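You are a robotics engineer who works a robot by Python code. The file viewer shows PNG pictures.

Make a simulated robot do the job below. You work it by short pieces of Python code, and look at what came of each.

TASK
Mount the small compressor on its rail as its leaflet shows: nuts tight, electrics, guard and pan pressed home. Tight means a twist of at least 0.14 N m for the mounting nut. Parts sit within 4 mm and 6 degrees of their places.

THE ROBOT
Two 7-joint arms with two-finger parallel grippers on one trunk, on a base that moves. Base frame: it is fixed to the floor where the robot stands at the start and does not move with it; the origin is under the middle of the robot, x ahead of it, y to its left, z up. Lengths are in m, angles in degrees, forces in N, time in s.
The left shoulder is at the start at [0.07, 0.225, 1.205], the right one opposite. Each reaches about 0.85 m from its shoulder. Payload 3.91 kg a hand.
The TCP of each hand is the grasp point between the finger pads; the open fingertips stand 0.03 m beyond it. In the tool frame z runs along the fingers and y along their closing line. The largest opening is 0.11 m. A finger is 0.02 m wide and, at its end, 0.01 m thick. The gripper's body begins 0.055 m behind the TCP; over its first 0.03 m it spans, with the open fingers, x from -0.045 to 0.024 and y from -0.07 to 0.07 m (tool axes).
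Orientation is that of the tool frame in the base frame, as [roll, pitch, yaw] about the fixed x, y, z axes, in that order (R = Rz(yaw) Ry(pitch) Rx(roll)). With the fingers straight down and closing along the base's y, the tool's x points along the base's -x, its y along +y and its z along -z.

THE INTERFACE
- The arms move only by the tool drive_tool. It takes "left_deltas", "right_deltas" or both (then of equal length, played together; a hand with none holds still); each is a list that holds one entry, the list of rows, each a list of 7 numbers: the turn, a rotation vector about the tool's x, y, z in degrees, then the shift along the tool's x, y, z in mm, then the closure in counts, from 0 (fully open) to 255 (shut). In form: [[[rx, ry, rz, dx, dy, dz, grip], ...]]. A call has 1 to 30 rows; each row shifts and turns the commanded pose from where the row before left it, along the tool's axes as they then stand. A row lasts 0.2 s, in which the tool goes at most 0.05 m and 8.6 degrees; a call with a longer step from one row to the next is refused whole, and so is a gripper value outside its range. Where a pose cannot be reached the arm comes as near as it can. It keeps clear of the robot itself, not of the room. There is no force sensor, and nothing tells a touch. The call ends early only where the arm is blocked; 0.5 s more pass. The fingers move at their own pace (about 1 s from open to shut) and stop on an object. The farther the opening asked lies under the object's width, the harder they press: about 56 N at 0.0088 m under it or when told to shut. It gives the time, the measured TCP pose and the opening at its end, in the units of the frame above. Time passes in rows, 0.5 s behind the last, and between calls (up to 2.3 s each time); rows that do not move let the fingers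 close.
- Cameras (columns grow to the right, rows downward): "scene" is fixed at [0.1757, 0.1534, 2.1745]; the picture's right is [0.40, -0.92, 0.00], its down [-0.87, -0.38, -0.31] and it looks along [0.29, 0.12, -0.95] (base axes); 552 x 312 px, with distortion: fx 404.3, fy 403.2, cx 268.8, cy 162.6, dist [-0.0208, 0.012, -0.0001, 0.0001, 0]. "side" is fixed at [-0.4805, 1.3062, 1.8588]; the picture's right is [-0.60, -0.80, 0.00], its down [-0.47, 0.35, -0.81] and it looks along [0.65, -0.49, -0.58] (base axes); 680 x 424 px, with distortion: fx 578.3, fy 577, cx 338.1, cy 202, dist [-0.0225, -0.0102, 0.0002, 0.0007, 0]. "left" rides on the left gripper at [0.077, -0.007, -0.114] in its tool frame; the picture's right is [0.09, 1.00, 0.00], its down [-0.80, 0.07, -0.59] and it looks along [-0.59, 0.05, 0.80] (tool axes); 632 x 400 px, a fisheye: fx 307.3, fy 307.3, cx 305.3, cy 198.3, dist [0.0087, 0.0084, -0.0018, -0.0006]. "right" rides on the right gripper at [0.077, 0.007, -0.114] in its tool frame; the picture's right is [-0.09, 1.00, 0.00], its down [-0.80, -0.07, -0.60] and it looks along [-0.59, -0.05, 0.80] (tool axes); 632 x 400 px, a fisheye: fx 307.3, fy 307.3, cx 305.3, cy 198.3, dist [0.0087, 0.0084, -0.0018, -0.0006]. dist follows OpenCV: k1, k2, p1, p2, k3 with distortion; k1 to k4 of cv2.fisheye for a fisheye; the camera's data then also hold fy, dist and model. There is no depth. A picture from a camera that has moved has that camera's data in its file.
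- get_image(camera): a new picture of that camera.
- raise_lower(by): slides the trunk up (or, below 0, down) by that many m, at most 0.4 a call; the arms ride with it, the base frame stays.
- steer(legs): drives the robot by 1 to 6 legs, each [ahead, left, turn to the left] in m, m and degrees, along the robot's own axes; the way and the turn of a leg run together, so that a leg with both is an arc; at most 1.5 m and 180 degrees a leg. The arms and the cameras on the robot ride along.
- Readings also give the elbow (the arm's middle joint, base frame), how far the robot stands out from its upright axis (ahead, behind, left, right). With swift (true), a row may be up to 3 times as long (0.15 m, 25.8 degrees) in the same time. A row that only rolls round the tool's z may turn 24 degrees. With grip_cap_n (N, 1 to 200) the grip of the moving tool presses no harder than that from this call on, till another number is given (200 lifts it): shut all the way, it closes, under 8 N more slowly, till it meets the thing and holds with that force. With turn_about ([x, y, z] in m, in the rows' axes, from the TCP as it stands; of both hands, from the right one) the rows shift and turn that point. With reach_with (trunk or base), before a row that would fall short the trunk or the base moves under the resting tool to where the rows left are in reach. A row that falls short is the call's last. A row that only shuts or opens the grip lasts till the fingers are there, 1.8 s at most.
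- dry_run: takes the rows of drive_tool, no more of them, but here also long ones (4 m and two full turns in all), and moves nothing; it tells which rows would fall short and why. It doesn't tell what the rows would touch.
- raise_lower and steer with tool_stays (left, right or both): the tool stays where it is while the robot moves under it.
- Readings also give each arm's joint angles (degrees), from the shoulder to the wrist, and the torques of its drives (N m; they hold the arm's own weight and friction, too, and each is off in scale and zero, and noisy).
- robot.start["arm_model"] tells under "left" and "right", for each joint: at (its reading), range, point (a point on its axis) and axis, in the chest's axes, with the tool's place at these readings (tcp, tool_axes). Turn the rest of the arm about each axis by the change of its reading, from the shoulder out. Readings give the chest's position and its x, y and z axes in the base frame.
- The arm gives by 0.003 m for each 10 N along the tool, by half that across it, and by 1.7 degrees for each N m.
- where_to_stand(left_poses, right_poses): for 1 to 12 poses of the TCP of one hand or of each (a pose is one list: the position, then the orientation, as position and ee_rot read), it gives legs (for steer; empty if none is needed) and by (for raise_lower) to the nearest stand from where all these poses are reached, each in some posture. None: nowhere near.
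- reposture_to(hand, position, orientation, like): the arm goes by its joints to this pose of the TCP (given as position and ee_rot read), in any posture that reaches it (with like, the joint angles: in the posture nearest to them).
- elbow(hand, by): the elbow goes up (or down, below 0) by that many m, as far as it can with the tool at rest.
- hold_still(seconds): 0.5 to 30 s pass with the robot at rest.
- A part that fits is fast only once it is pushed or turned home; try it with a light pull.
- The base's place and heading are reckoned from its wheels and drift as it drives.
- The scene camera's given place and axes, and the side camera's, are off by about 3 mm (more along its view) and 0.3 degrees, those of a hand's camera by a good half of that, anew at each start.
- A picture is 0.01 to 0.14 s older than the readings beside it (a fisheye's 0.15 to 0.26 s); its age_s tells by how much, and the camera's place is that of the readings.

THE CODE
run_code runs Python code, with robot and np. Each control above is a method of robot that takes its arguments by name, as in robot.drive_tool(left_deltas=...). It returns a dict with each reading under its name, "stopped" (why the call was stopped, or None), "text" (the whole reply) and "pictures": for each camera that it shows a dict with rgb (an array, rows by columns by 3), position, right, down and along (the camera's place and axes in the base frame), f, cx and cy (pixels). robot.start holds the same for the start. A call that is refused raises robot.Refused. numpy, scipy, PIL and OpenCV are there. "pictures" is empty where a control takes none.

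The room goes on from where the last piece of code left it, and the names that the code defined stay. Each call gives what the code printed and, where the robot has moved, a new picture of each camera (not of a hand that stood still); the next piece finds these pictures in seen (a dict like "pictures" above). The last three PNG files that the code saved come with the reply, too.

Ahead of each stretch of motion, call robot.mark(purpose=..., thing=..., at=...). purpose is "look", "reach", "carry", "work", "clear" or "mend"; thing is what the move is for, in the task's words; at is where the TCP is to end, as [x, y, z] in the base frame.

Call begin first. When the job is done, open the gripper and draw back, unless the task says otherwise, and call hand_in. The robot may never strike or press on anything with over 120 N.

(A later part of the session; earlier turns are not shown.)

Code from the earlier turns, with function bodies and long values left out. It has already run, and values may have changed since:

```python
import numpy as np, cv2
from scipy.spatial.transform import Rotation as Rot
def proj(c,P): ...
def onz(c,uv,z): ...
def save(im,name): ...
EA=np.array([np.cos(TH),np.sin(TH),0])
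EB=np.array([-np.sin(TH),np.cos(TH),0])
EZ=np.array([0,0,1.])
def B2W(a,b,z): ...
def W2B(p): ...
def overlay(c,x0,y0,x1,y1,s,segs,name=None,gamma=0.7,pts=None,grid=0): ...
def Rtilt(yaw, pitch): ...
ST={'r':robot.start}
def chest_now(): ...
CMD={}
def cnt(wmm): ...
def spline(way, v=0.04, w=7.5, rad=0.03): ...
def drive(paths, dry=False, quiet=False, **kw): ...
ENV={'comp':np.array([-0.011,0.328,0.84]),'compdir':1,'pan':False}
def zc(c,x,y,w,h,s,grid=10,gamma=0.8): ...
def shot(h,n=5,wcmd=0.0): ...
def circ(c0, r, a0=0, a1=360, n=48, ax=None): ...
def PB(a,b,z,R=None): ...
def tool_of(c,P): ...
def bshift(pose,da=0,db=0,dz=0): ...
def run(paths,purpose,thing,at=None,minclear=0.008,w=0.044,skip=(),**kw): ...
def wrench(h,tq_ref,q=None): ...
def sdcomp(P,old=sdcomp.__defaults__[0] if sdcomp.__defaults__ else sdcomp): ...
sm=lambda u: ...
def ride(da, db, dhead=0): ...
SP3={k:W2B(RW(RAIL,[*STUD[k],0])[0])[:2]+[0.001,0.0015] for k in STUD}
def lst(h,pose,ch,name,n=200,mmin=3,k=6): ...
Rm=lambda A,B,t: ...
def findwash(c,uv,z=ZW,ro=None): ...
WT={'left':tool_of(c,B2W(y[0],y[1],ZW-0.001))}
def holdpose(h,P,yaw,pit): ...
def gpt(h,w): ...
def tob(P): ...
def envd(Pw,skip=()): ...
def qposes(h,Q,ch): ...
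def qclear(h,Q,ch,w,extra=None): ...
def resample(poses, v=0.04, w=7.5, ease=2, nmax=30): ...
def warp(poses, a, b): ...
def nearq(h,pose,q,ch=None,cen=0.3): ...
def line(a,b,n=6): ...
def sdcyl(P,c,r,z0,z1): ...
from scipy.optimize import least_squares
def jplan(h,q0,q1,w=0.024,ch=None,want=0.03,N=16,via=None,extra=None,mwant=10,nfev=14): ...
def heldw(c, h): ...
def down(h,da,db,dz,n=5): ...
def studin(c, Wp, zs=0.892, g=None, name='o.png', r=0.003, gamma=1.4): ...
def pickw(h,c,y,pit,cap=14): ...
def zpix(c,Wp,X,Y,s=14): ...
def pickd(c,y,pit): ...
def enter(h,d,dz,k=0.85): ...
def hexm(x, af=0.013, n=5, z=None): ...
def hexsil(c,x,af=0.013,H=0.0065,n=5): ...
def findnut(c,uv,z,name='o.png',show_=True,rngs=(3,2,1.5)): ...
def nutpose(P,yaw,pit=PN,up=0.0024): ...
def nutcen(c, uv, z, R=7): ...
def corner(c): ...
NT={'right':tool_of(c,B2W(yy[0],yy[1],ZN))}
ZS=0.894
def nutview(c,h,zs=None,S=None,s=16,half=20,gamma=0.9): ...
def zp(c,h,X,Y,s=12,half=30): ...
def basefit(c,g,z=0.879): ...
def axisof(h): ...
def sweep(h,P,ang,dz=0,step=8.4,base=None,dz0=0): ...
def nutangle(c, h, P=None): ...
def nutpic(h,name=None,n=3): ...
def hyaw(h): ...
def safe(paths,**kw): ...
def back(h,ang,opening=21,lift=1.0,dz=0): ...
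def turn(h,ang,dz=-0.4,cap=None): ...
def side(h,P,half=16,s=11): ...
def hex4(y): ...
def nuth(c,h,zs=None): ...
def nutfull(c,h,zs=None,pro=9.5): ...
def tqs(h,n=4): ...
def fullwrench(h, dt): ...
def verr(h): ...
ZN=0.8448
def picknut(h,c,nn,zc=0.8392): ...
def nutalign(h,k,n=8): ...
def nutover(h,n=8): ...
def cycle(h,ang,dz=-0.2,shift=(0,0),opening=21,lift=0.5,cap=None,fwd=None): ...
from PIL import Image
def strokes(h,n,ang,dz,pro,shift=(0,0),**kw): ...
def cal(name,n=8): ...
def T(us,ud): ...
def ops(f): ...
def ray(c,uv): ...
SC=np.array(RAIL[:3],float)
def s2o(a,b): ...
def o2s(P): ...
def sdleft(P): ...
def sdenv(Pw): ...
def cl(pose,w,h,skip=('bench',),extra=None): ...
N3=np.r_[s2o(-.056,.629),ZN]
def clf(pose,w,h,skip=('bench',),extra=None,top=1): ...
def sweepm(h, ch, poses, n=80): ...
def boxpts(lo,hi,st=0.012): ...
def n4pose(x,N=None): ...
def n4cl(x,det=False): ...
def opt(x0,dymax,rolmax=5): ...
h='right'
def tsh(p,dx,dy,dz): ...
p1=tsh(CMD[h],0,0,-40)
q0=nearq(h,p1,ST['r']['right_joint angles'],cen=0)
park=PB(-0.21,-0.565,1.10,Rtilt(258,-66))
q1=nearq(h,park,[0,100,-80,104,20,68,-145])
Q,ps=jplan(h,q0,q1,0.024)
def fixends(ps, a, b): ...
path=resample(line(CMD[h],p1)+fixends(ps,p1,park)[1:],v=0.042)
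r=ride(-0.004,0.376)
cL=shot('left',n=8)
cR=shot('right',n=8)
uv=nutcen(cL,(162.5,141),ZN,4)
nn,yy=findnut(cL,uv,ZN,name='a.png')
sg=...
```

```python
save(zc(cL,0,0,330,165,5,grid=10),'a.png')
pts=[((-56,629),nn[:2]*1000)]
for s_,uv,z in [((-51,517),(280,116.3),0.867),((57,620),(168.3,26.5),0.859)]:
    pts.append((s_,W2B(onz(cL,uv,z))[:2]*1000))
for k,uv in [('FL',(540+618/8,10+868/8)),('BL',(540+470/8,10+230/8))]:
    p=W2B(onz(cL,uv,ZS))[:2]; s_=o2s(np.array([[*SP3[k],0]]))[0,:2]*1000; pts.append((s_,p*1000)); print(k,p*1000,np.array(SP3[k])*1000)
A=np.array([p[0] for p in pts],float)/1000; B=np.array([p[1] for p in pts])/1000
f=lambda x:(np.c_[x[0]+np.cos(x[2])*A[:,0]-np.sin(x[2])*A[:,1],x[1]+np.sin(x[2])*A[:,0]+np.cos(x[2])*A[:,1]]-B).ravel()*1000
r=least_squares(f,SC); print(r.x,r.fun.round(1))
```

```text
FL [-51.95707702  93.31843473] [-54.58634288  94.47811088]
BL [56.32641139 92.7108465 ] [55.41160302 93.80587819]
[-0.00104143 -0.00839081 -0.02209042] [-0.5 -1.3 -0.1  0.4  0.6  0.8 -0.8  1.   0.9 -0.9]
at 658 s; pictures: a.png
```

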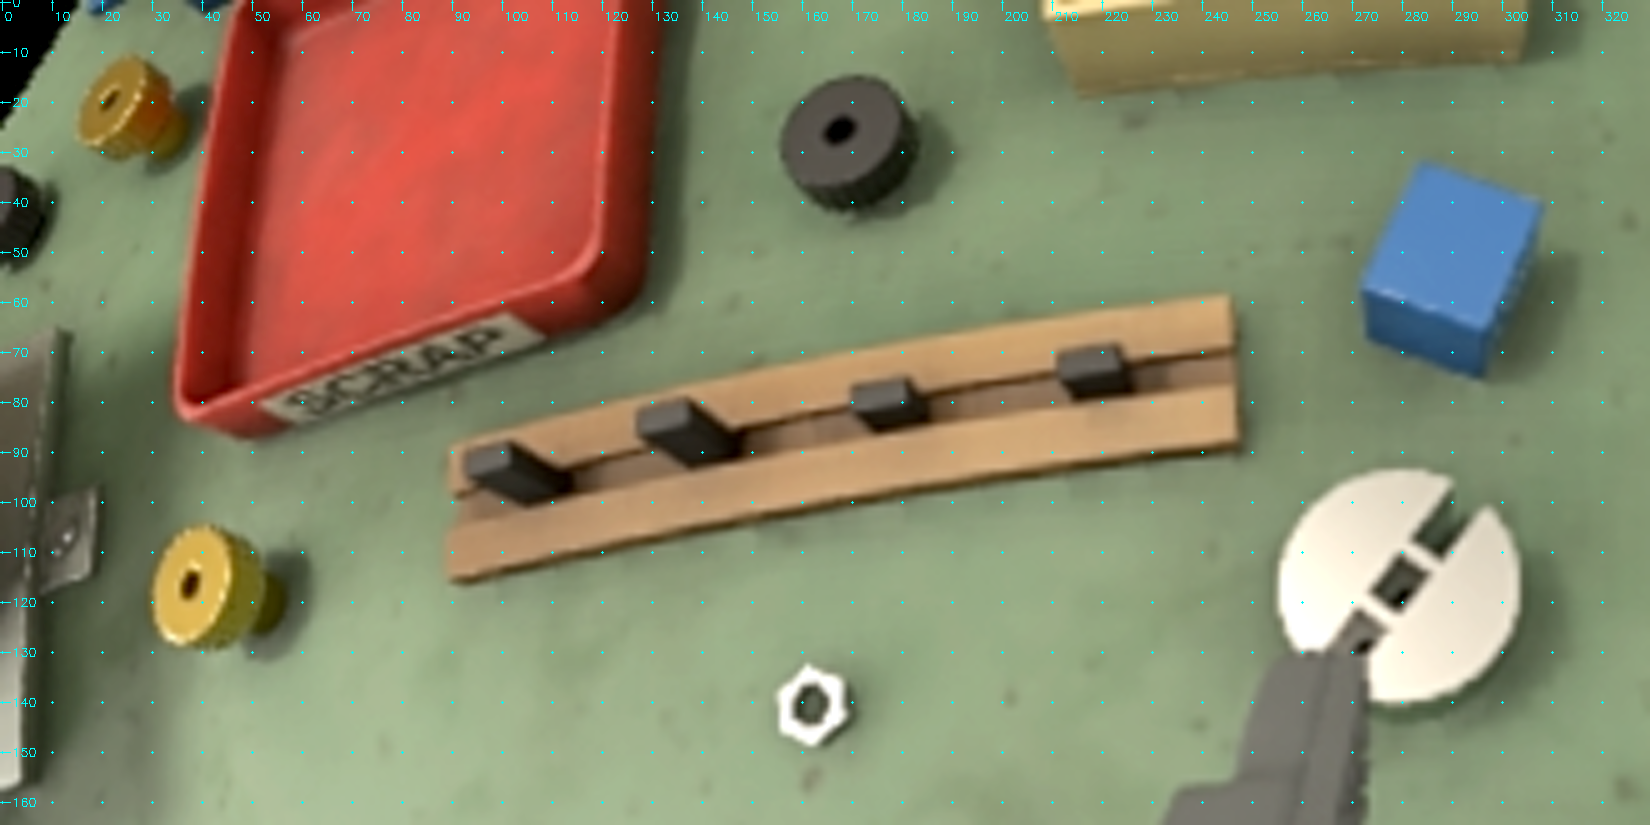

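```python
old={k:o2s(np.array([[*SP3[k],0]]))[0,:2] for k in SP3}; oc=o2s(np.array([ENV['comp']]))[0,:2]; dy=np.degrees(r.x[2]-SC[2])
SC=r.x.copy(); SP3={k:s2o(*v) for k,v in old.items()}; ENV['comp']=np.r_[s2o(*oc),0.8675]; ENV['yaw']+=dy; print(SP3,ENV)
N4=np.r_[s2o(.193,.910),ZN]; BLp=np.r_[SP3['BL'],0.8825]; FLp=np.r_[SP3['FL'],0.8825]
ENV['nostud']='BL'
yaws=np.arange(66,170,6); print('      ',' '.join('%4d'%y for y in yaws))
for pit in(-45,-50,-55,-60,-65):
    R_=[clf(nutpose(BLp,y,pit),0.021,'left',skip=('straps','bench'),top=2)[0] for y in yaws]
    print('%4d  '%pit,' '.join('%4d'%x[0] for x in R_),R_[2][1:],R_[-4][1:])
ch=chest_now()
for pit in(-55,-60):
    print(sweepm('left',ch,[nutpose(BLp,y,pit) for y in(87,101,115,130,144)],80))
lst('left',nutpose(np.r_[nn[:2],0.8416],180.6,-57),ch,'N3')
```

```text
{'FL': array([-0.05279531,  0.09428349]), 'FR': array([-0.0576089 , -0.10594327]), 'BL': array([0.05717785, 0.09185374]), 'BR': array([ 0.05276422, -0.10850719])} {'comp': array([ 0.00064655, -0.00906173,  0.8675    ]), 'compdir': 1, 'pan': False, 'yaw': np.float64(179.58446051606137), 'nostud': None}
         66   72   78   84   90   96  102  108  114  120  126  132  138  144  150  156  162  168
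 -45    -28  -14   -3    4   12   15    9    5    3    1   -1   -1   -2   -2   -9  -14  -19  -24 ('stand', 'body') ('shell', 'body')
 -50    -36  -20   -7    2   12   20   17   12    8    6    2    2    0   -2   -5  -12  -18  -24 ('leaflet', 'wrist') ('shell', 'body')
 -55    -38  -24  -11   -3   12   20   19   19   15   12   10    8    7    4   -1   -9  -16  -23 ('leaflet', 'wrist') ('shell', 'body')
 -60    -37  -21  -12   -4   11   20   20   19   19   19   17   16   10    0    0   -5  -13  -21 ('leaflet', 'wrist') ('studs', 'body')
 -65    -29  -16  -10   -5   12   21   20   19   19   19   19   18   10    0   -5   -2  -11  -19 ('leaflet', 'wrist') ('studs', 'body')
(np.float64(24.02136599741927), (array([  55.,   15., -114.,   60.,   -6.,   26., -132.]), array([  49.,   21., -112.,   75.,   10.,   -4., -121.]), array([  35.,   17., -104.,   78.,   27.,  -31., -123.])))
(np.float64(21.833121511914413), (array([  53.,   15., -113.,   56.,   -3.,   32., -132.]), array([  43.,   22., -107.,   73.,   12.,    1., -127.]), array([  30.,   17., -102.,   75.,   33.,  -25., -129.])))
N3 65
     m 35 [-30, 53, -35, 79, 33, 7, -120] elbow [-392, 650, 1272]
     m 34 [-13, 61, -65, 77, 46, -1, -108] elbow [-340, 669, 1284]
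     m 29 [6, 62, -93, 75, 55, -9, -99] elbow [-297, 673, 1289]
     m 28 [-38, 41, -13, 81, 16, 12, -135] elbow [-437, 612, 1253]
     m 22 [21, 61, -117, 73, 61, -16, -92] elbow [-262, 669, 1290]
     m 12 [-38, 22, 13, 82, -11, 13, -159] elbow [-467, 532, 1213]
at 658 s; pictures: none, as the robot has not moved
```

```python
h='left'; PL=-58; ENV['nostud']=None
tgt=nutpose(np.r_[nn[:2],0.8416+0.014],180.6,PL)
mid=(0.5*(CMD[h][0]+tgt[0])+EZ*0.02,Rtilt(176,-48))
path=spline([CMD[h],mid,tgt]); print(len(path))
for p in path: print((W2B(p[0])*1000).round(),clf(p,0.024,h,top=2))
run({h:(path,cnt(22))},'reach','mounting nut',at=nutpose(np.r_[nn[:2],0.8416],180.6,PL)[0],w=0.024)
c=shot(h,n=8); uv=nutcen(c,proj(c,B2W(nn[0],nn[1],ZN))[0],ZN,6); n3,yy=findnut(c,uv,ZN,name='a.png'); print(corner(c)*1000,hyaw(h))
```

```text
6
[-92. 512. 980.] [(np.float64(83.7), 'knobs', 'tip'), (np.float64(113.5), 'vanes', 'tip')]
[-84. 540. 964.] [(np.float64(67.9), 'knobs', 'tip'), (np.float64(95.6), 'vanes', 'tip')]
[-76. 569. 942.] [(np.float64(50.3), 'knobs', 'tip'), (np.float64(75.8), 'vanes', 'tip')]
[-70. 593. 914.] [(np.float64(43.9), 'knobs', 'tip'), (np.float64(54.3), 'vanes', 'tip')]
[-64. 615. 887.] [(np.float64(38.2), 'vanes', 'tip'), (np.float64(58.5), 'knobs', 'finger')]
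[-62. 623. 878.] [(np.float64(31.1), 'vanes', 'tip'), (np.float64(64.2), 'knobs', 'finger')]
clear left {'bench': (13, 'tip', 5)}
dry: every row is in reach
left abz [-66.  622.6 877.5] err [-4.4 -0.2 -0.1] [-0.57 -0.4  -0.02] w 23.3 q [9, 65, -100, 79, 59, -11, -99] tq [2.6, 11.39, 2.09, 1.95, 1.55, -0.08, -0.06]
hole [-42.99 623.63   4.3 ] hex [-43.26 623.68] flat az -28.4 (ring -29.3) af 12.68
[-46.48007472 622.51841438 852.6778022 ] 180.59999999999997
at 659 s; pictures: scene, left, side, a.png
```

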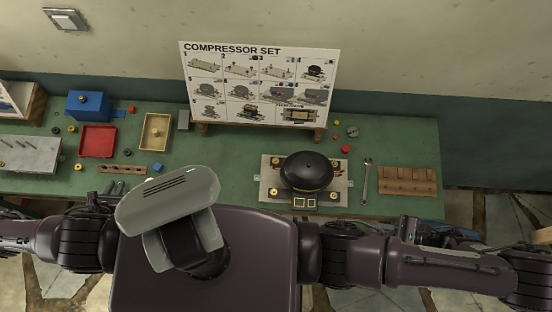

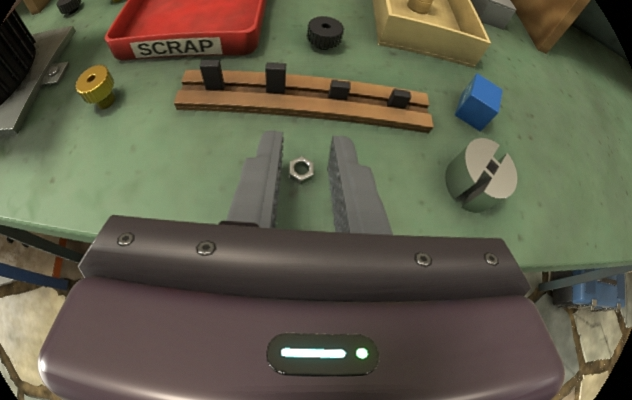

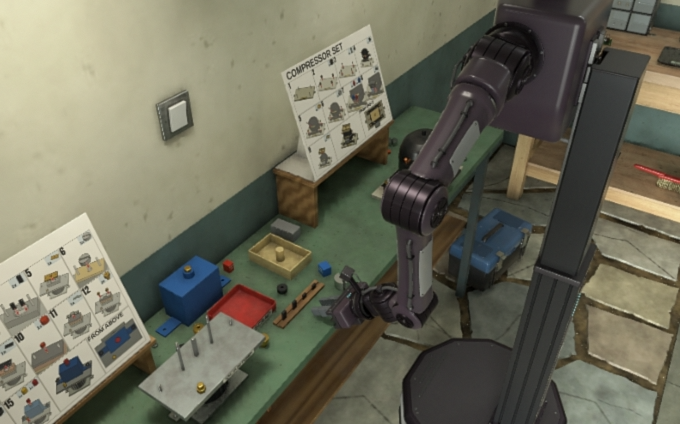

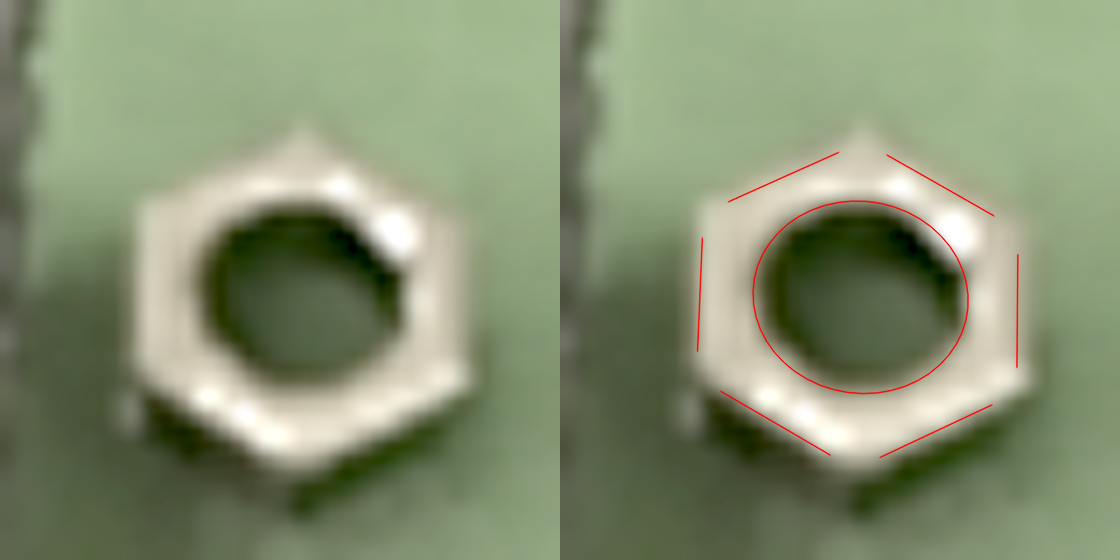

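```python
n3=np.r_[(n3[:2]+yy[:2])/2+[0.0006,0],n3[2:]]
picknut(h,c,n3+[0.0014,0,0,0],zc=0.8386)
```

```text
move [  5.4   1.1 -14.1]
left abz [-61.1 624.  865. ] err [-4.9  0.1  1.5] [-0.54  0.1   0.09] w 23.3 q [9, 62, -99, 74, 58, -10, -98] tq [2.03, 10.21, 1.68, 1.8, 1.04, -0.12, -0.02]
left abz [-61.3 623.5 865. ] err [-5.  -0.4  1.5] [-0.45  0.1   0.03] w 12.4 q [9, 62, -99, 74, 58, -10, -98] tq [1.47, 9.93, 1.49, 0.56, 0.89, -0.24, -0.02]
hole [-42.57 623.06   4.4 ] hex [-42.72 623.34] flat az -28.2 (ring -27.1) af 12.98
corner [-40.7 623.1 840.9]
[-7.70263988 -0.11685372 26.33354747]
at 662 s; pictures: scene, left, side, o.png
```

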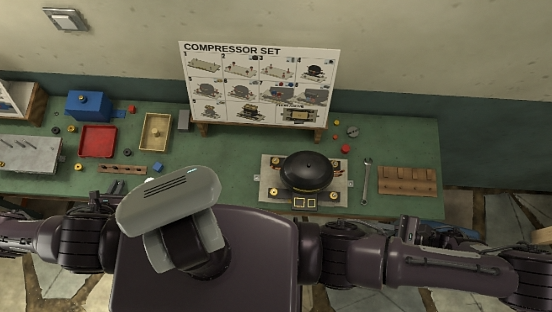

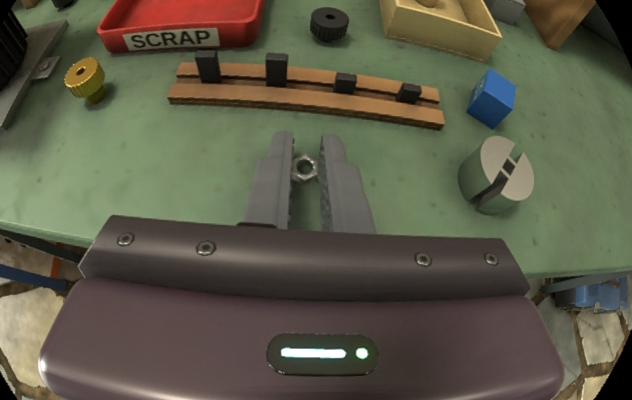

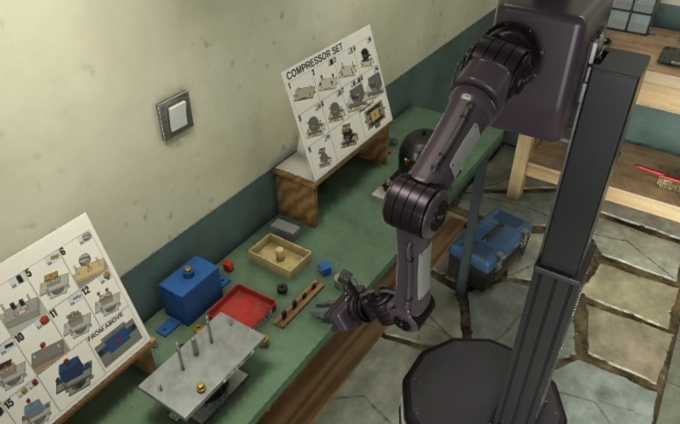

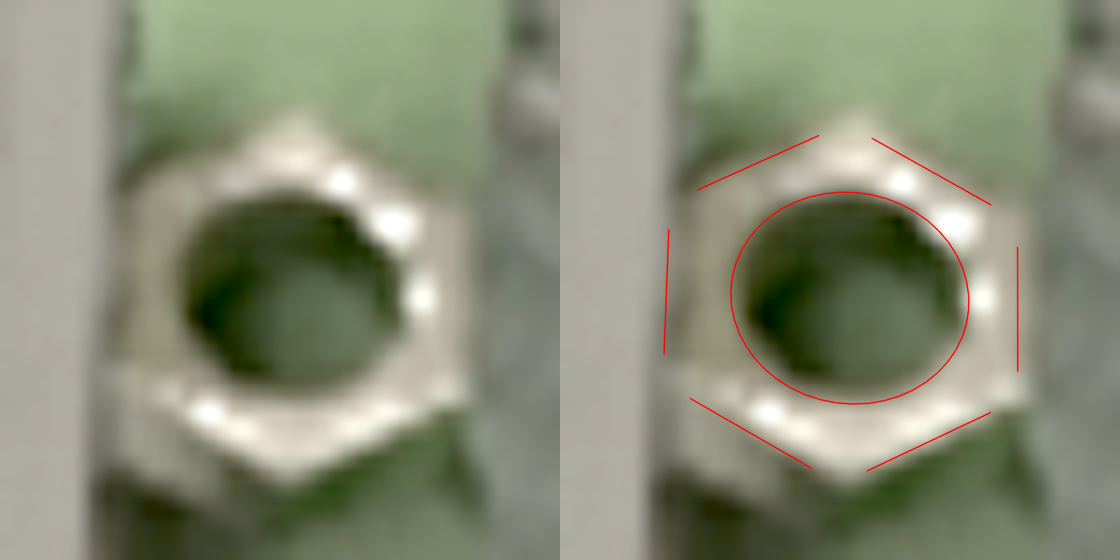

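```python
ENV['nostud']='BL'
for y in(126,130,134,138):
    print(y,[clf(holdpose(h,np.r_[SP3['BL'],z],y,PL),0.013,h,skip=('straps','bench'),top=2) for z in(0.9105,0.900,0.890)])
tgt=holdpose(h,np.r_[SP3['BL'],0.9115],134,PL)
way=[CMD[h],bshift(CMD[h],-3,-5,35),holdpose(h,[-0.04,0.50,0.925],170,PL),holdpose(h,[0.0,0.20,0.93],138,PL),holdpose(h,[SP3['BL'][0]-0.018,SP3['BL'][1]+0.02,0.918],134,PL),tgt]
path=spline(way); print(len(path))
for p in path: print((W2B(p[0])*1000).round(),clf(p,0.013,h,top=2,skip=('bench',)))
print(drive({h:(path,255)},dry=True)['text'])
```

```text
126 [[(np.float64(5.7), 'tubes', 'body'), (np.float64(19.4), 'shell', 'tip')], [(np.float64(5.7), 'tubes', 'body'), (np.float64(20.3), 'shell', 'finger')], [(np.float64(9.5), 'tubes', 'body'), (np.float64(21.3), 'shell', 'finger')]]
130 [[(np.float64(5.6), 'tubes', 'body'), (np.float64(18.2), 'shell', 'finger')], [(np.float64(5.6), 'tubes', 'body'), (np.float64(19.1), 'shell', 'finger')], [(np.float64(9.5), 'tubes', 'body'), (np.float64(20.1), 'shell', 'finger')]]
134 [[(np.float64(1.6), 'tubes', 'body'), (np.float64(17.1), 'shell', 'finger')], [(np.float64(1.6), 'tubes', 'body'), (np.float64(18.0), 'shell', 'finger')], [(np.float64(7.8), 'tubes', 'body'), (np.float64(19.0), 'shell', 'finger')]]
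138 [[(np.float64(-0.8), 'tubes', 'body'), (np.float64(16.1), 'shell', 'finger')], [(np.float64(-0.8), 'tubes', 'body'), (np.float64(17.1), 'shell', 'finger')], [(np.float64(6.8), 'tubes', 'body'), (np.float64(13.5), 'studs', 'body')]]
16
[-57. 622. 877.] [(np.float64(27.2), 'vanes', 'tip'), (np.float64(67.8), 'knobs', 'finger')]
[-59. 603. 903.] [(np.float64(40.3), 'vanes', 'tip'), (np.float64(55.1), 'knobs', 'tip')]
[-59. 569. 919.] [(np.float64(32.2), 'knobs', 'tip'), (np.float64(47.4), 'vanes', 'tip')]
[-58. 532. 934.] [(np.float64(41.5), 'knobs', 'tip'), (np.float64(54.9), 'vanes', 'tip')]
[-56. 494. 944.] [(np.float64(51.9), 'knobs', 'tip'), (np.float64(63.7), 'blue0', 'tip')]
[-51. 455. 946.] [(np.float64(58.9), 'knobs', 'tip'), (np.float64(65.8), 'blue0', 'tip')]
[-45. 415. 947.] [(np.float64(77.3), 'knobs', 'body'), (np.float64(83.4), 'blue0', 'tip')]
[-39. 376. 948.] [(np.float64(84.1), 'knobs', 'body'), (np.float64(112.1), 'blue0', 'tip')]
[-33. 337. 948.] [(np.float64(102.2), 'knobs', 'body'), (np.float64(122.2), 'blue0', 'body')]
[-27. 297. 949.] [(np.float64(123.7), 'stand', 'tip'), (np.float64(128.9), 'knobs', 'body')]
[-21. 258. 950.] [(np.float64(116.5), 'plate', 'tip'), (np.float64(118.1), 'stand', 'tip')]
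[-13. 218. 950.] [(np.float64(83.6), 'tubes', 'tip'), (np.float64(89.6), 'plate', 'tip')]
[  1. 181. 946.] [(np.float64(51.6), 'tubes', 'tip'), (np.float64(72.0), 'plate', 'tip')]
[ 17. 146. 941.] [(np.float64(26.5), 'tubes', 'finger'), (np.float64(42.5), 'shell', 'tip')]
[ 36. 115. 935.] [(np.float64(11.6), 'tubes', 'finger'), (np.float64(22.9), 'shell', 'finger')]
[ 44. 105. 932.] [(np.float64(1.6), 'tubes', 'body'), (np.float64(17.1), 'shell', 'finger')]
dry: every row is in reach
every row is in reach
at 662 s; pictures: scene, side
```

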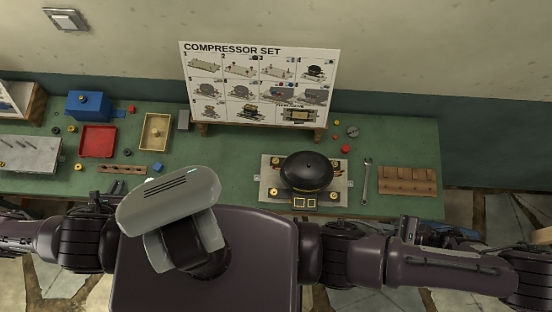

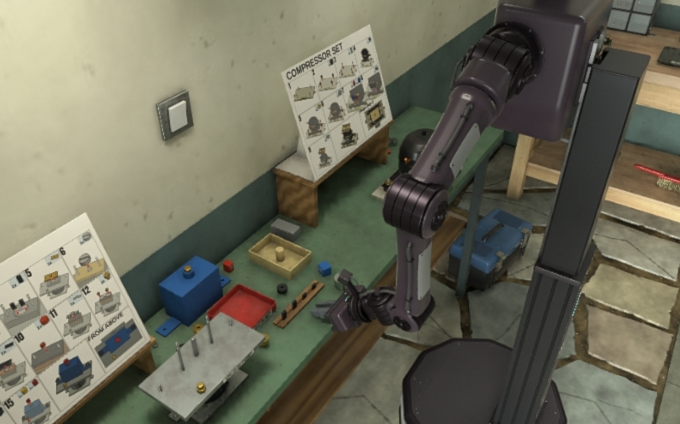

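```python
for y in(100,106,112,118):
    print(y,[clf(holdpose(h,np.r_[SP3['BL'],z],y,PL),0.013,h,skip=('straps','bench'),top=2) for z in(0.9115,0.900,0.890)])
for z in(0.890,0.887,0.884):
    print(z,[(y,clf(holdpose(h,np.r_[SP3['BL'],z],y,PL),0.021,h,skip=('straps','bench'),top=2)[0]) for y in(88,92,130,134,138)])
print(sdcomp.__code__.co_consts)
```

```text
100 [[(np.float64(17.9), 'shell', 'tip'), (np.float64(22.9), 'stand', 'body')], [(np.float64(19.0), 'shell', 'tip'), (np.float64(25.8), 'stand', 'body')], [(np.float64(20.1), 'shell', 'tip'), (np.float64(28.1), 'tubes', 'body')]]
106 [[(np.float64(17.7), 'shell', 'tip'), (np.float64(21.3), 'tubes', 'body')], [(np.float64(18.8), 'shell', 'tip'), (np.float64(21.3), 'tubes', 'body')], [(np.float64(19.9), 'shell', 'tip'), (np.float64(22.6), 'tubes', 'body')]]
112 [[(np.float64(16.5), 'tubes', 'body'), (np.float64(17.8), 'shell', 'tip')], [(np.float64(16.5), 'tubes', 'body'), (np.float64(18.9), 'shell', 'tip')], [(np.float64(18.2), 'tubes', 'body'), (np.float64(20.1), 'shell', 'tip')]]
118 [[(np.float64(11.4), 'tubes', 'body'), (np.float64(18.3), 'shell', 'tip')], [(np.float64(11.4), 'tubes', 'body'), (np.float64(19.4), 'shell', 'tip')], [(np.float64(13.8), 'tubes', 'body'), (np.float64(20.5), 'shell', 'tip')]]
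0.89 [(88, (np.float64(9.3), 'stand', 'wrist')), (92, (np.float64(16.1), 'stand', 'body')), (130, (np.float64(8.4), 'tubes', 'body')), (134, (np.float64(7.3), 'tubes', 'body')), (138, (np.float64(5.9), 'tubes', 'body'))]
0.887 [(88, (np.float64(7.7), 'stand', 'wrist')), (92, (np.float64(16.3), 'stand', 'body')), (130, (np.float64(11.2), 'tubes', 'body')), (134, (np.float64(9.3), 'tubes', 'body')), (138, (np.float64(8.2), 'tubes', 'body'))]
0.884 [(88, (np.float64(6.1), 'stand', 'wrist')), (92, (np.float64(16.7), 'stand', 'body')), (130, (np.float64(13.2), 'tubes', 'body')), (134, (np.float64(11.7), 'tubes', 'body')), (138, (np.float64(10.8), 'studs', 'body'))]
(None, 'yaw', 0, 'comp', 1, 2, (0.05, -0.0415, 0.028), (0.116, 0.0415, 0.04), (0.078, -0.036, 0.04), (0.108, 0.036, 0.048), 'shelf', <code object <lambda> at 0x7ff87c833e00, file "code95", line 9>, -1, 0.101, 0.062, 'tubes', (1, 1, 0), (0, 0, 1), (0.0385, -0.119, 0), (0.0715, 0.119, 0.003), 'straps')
at 662 s; pictures: none, as the robot has not moved
```

```python
tgt=holdpose(h,np.r_[SP3['BL'],0.9115],112,PL); e=np.array([0.005,0,-0.0015])@np.array([EA,EB,EZ])   # the present offset of the aim
tgt=(tgt[0]+e*0.7,tgt[1])
way=[CMD[h],bshift(CMD[h],-3,-5,35),holdpose(h,[-0.04,0.50,0.925],168,PL),holdpose(h,[0.02,0.21,0.93],118,PL),holdpose(h,[SP3['BL'][0]-0.006,SP3['BL'][1]+0.025,0.918],112,PL),tgt]
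path=spline(way); print(len(path),min(clf(p,0.013,h,skip=('bench',)) for p in path))
run({h:(path,255)},'carry','mounting nut',at=holdpose(h,np.r_[SP3['BL'],0.890],112,PL)[0],w=0.013,minclear=0.005)
c,Pn,d=nutalign(h,'BL')
```

```text
16 14.6
clear left {'bench': (12, 'tip', 0), 'shell': (20, 'tip', 15), 'tubes': (15, 'body', 15), 'vanes': (27, 'tip', 0)}
dry: every row is in reach
left abz [ 47.9 107.5 930.8] err [-5.8 -1.2 -0.1] [-0.3   0.1  -0.13] w 12.4 q [43, 26, -100, 80, 3, -2, -131] tq [11.67, -1.07, 6.71, 5.65, 1.25, 0.38, -0.01]
  fit rms px 0.4 used [8, 9]
washer [57.04 92.34] delta [2.3  1.52] gap 10.0
nut top [ 54.74  90.83 910.53]
at 666 s; pictures: scene, left, side, o.png
```

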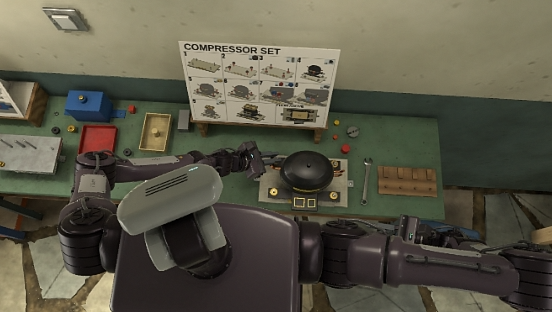

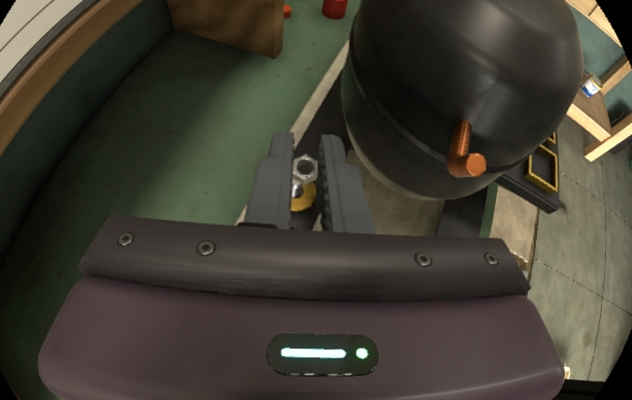

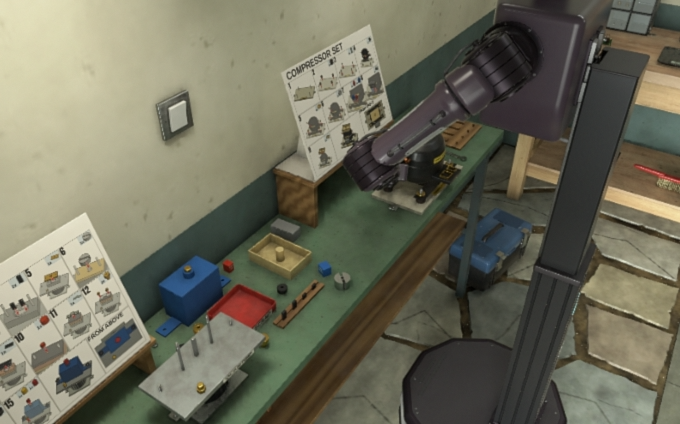

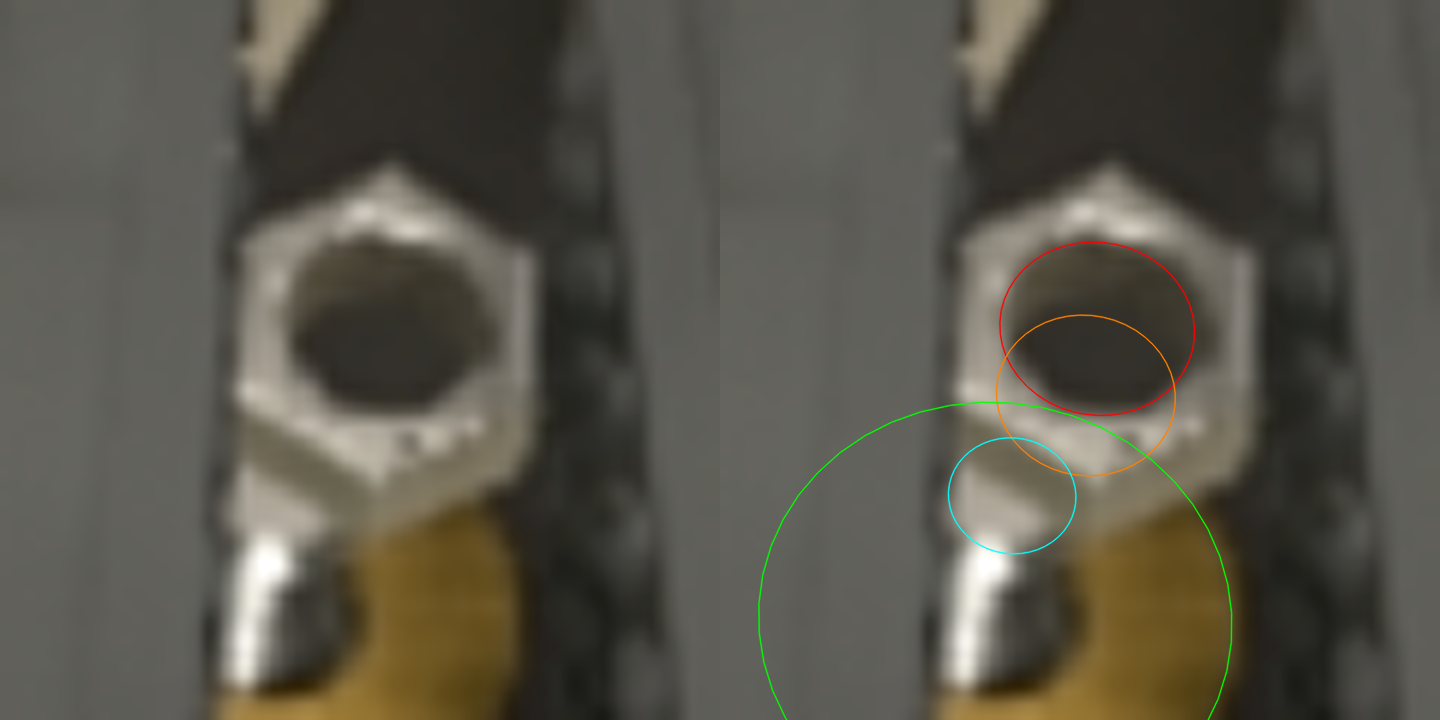

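```python
n_,yy=findnut(c,zp(c,h,392,325),Pn[2],name=None); Pn2=np.r_[(n_[:2]+yy[:2])/2,Pn[2]]; NT[h]=tool_of(c,B2W(*Pn2)); WT[h]=NT[h]; print(NT[h]*1000)
S=np.array([0.05704,0.09234]); d=(S-Pn2[:2])*1000; print(d)
drive({h:(down(h,d[0],d[1],-6.3,n=3),255)}); c,Pn,d=nutover(h)
```

```text
hole [54.46 90.5   4.48] hex [54.41 90.52] flat az 22.3 (ring 22.1) af 12.79
[-7.60831089  0.28522192 26.48818904]
[2.60096926 1.82968134]
left abz [ 48.7 109.8 924.4] err [-7.6 -0.8 -0.2] [-0.3   0.1  -0.13] w 12.4 q [43, 26, -100, 79, 3, 0, -131] tq [11.72, -0.46, 6.5, 5.65, 1.33, 0.54, -0.04]
  fit rms px 0.7 used [12]
stud [56.1  93.37] delta [0.35 0.75] gap 3.8
nut top [ 55.75  92.61 904.29]
at 667 s; pictures: scene, left, side, o.png
```

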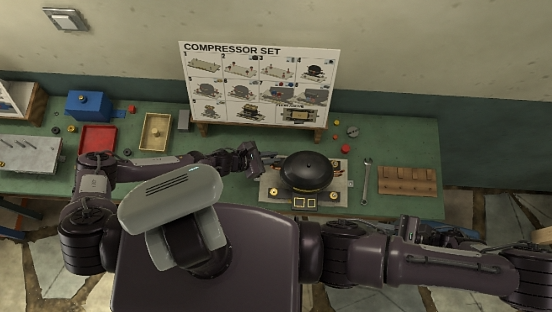

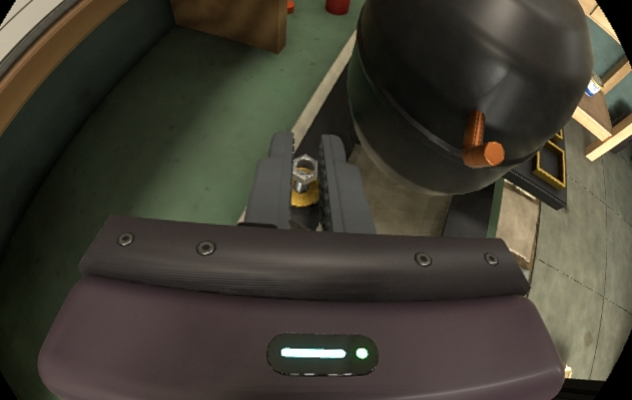

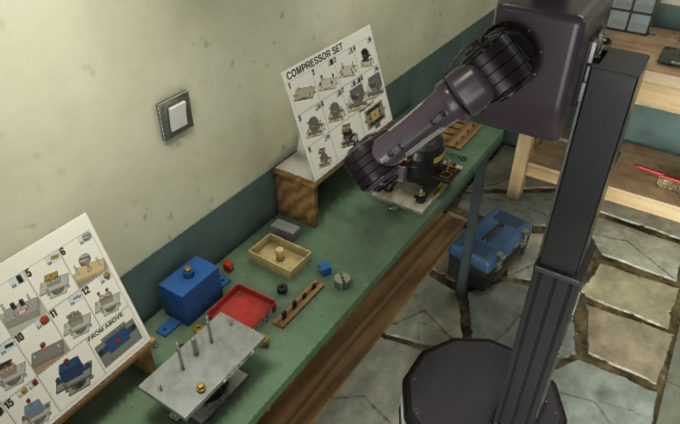

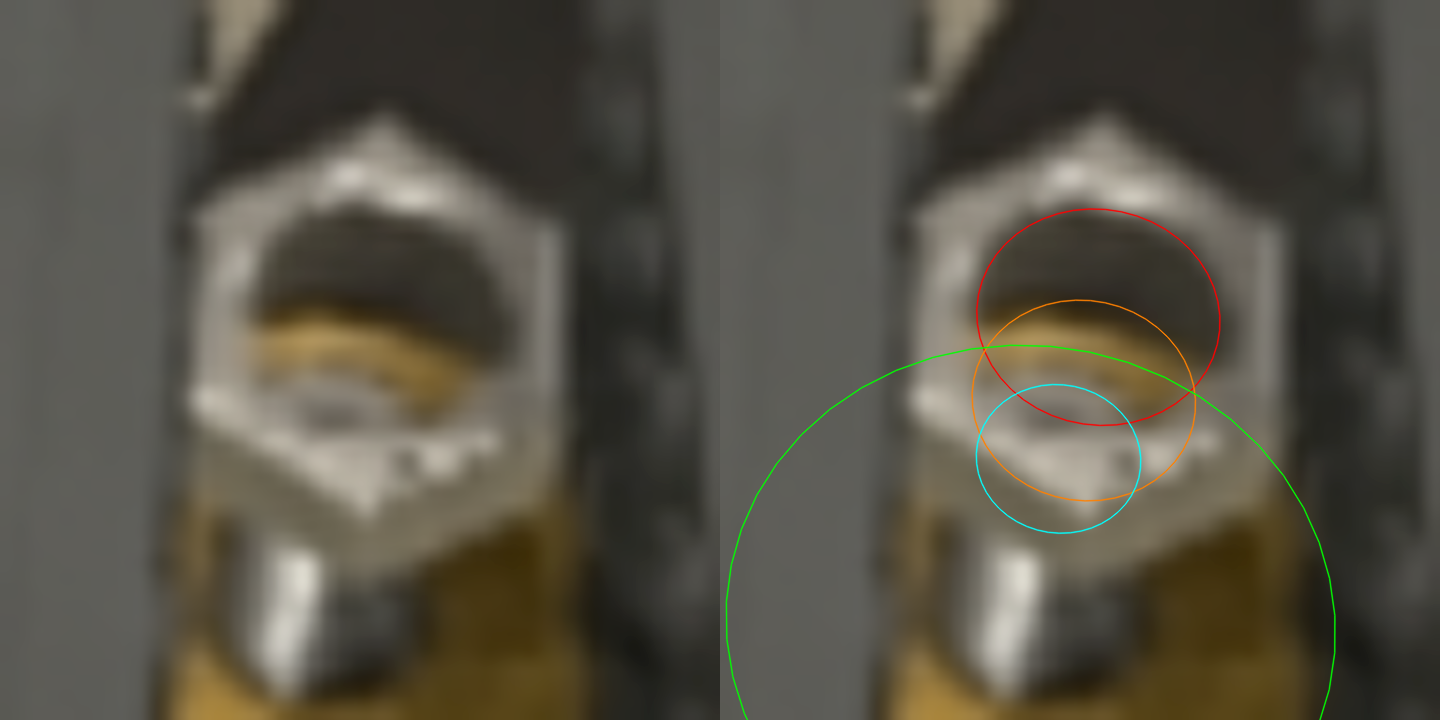

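```python
tq0=np.array(ST['r']['left_joint torques'])
drive({h:(enter(h,(0.9,0.0),-7.5),255)}); c=shot(h); p,R=c['tool']; print(W2B(p+R@NT[h])*1000, wrench(h,tq0)); save(nutview(c,h,S=np.r_[0.0566,0.0926,ZS],half=24,s=15),'o.png')
```

```text
left abz [ 50.9 109.7 920. ] err [-6.2 -0.9  2.9] [-0.2   0.2  -0.13] w 12.4 q [42, 25, -100, 77, 3, 0, -131] tq [10.99, -0.88, 6.2, 5.35, 1.26, 0.46, -0.04]
[ 56.92705553  93.49437138 898.74101375] [ 0.59832804 -1.77139773 -2.41759697]
nut top [ 56.93  93.49 898.74]
at 668 s; pictures: scene, left, side, o.png
```

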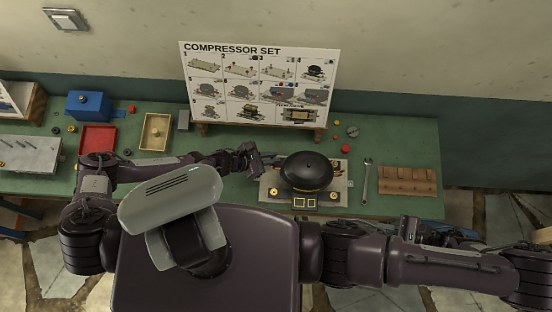

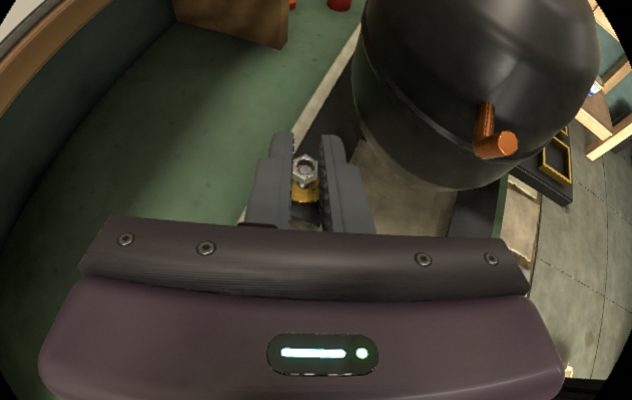

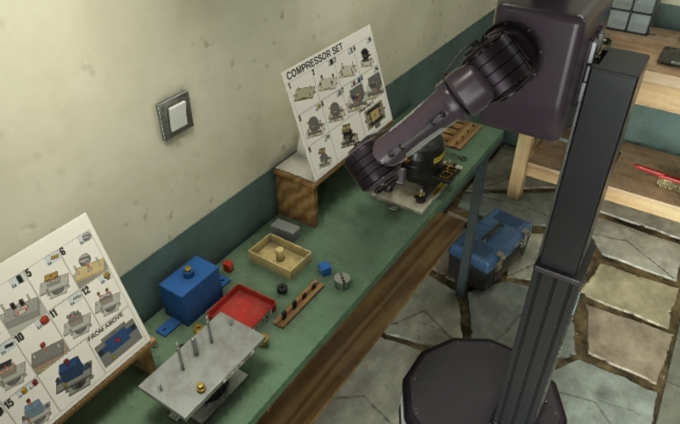

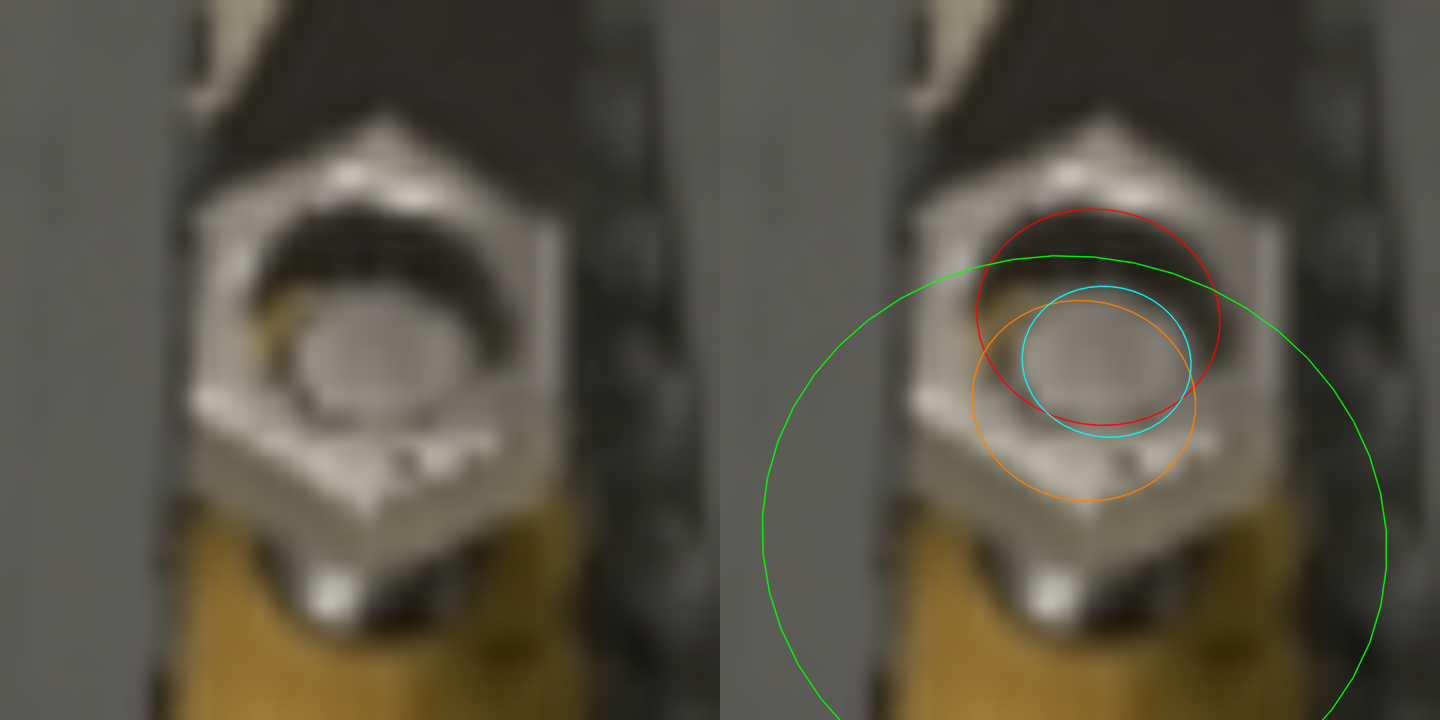

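```python
drive({h:([bshift(CMD[h],-0.3,-0.9,-0.3),bshift(CMD[h],-0.4,-1.2,-1.8),bshift(CMD[h],-0.4,-1.2,-3.8)],255)}); c=shot(h); p,R=c['tool']; print(W2B(p+R@NT[h])*1000, wrench(h,tq0)); save(nutview(c,h,S=np.r_[0.0566,0.0926,ZS],half=24,s=15),'o.png')
```

```text
left abz [ 50.8 108.3 913.6] err [-5.9 -1.   0.3] [-0.3   0.   -0.13] w 12.4 q [42, 24, -100, 76, 4, 1, -132] tq [11.1, -0.07, 6.05, 5.47, 1.13, 0.39, 0.01]
[ 56.62560675  90.97832962 892.89031501] [-0.59182621  0.55767353 -0.64796497]
nut top [ 56.63  90.98 892.89]
at 669 s; pictures: scene, left, side, o.png
```

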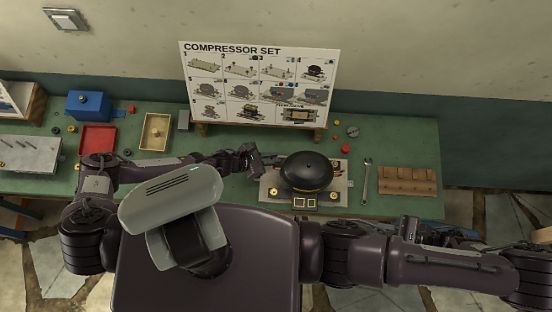

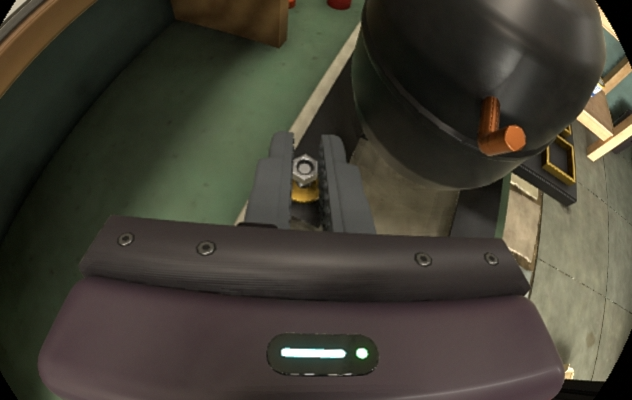

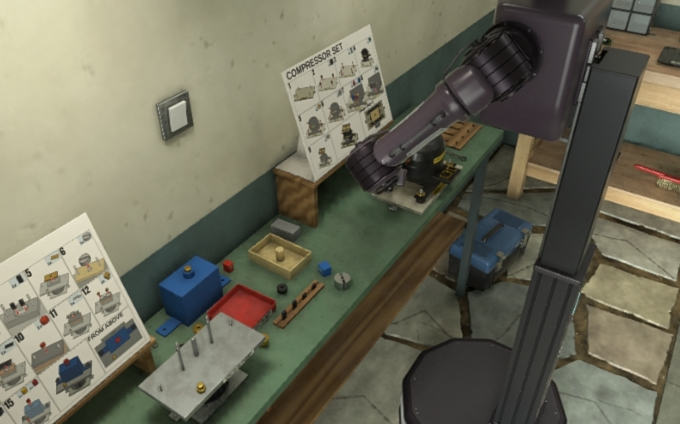

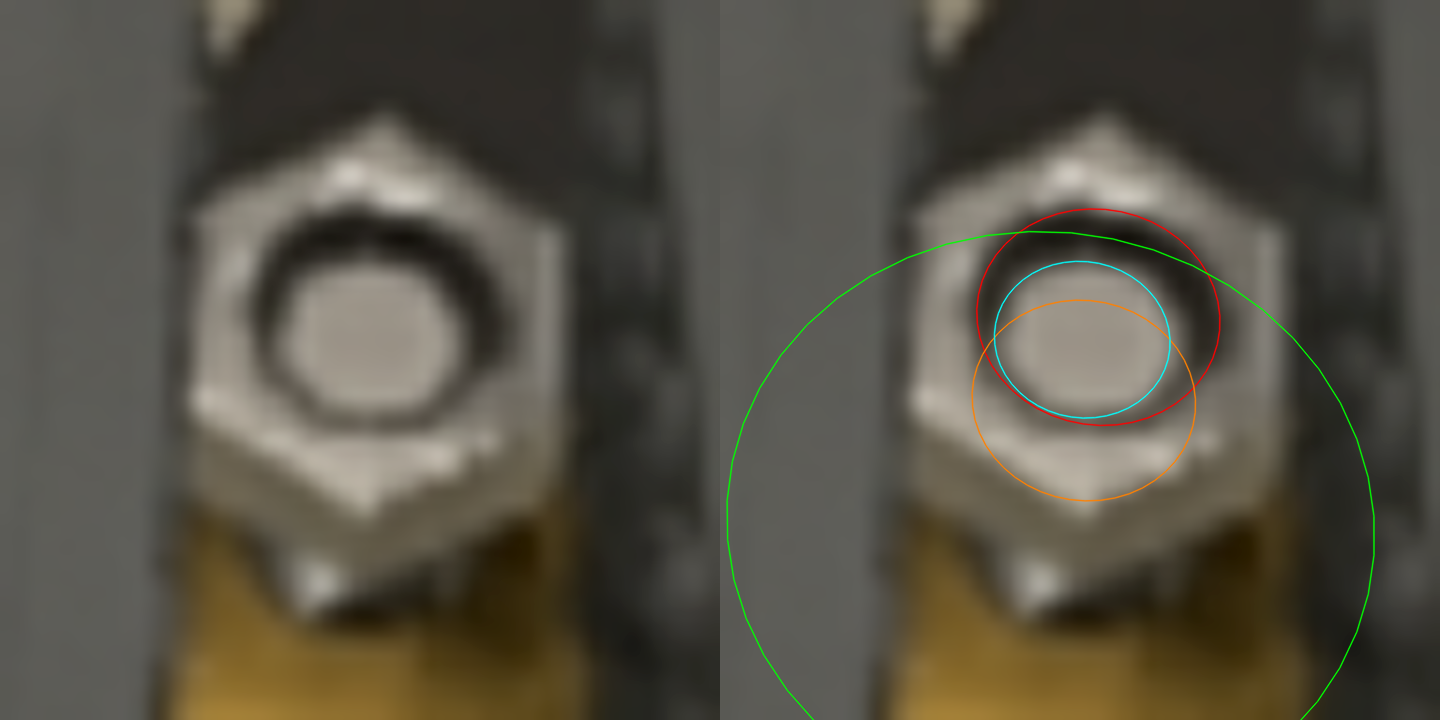

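```python
robot.mark(purpose='work',thing='mounting nut',at=(CMD[h][0]-EZ*0.005).round(4).tolist())
b0=bshift(CMD[h],0,0.7,0); P=b0[0]+b0[1]@NT[h]; ps=sweep(h,P,19,dz=-3.5,base=b0); ps+=[bshift(ps[-1],0,0,-1.8)]
safe({h:(ps,255)}); c=shot(h); p,R=c['tool']; print(W2B(p+R@NT[h])*1000,hyaw(h)); r=nutfull(c,h,pro=3.3); print(corner(c)*1000)
Image.fromarray(np.clip(r['im'],0,255).astype(np.uint8)).save('a.png')
```

```text
dry: every row is in reach
left abz [ 45.3 106.1 909.8] err [-6.2 -0.9  1.8] [-0.28  0.4  -0.07] w 12.4 q [33, 22, -98, 79, 18, -15, -132] tq [7.96, -0.69, 4.15, 5.32, 0.89, 0.13, -0.08]
[ 57.46734528  91.77846419 889.43379955] 131.00000000000006
   stud [58.2 91.3] out 3.6 hex off -27.4 (ring -15) flat az 13.3 nut top - corner [-0.6  0.7  4.9]
[ 58.80739449  90.63728277 885.55613046]
at 670 s; pictures: scene, left, side, a.png
```

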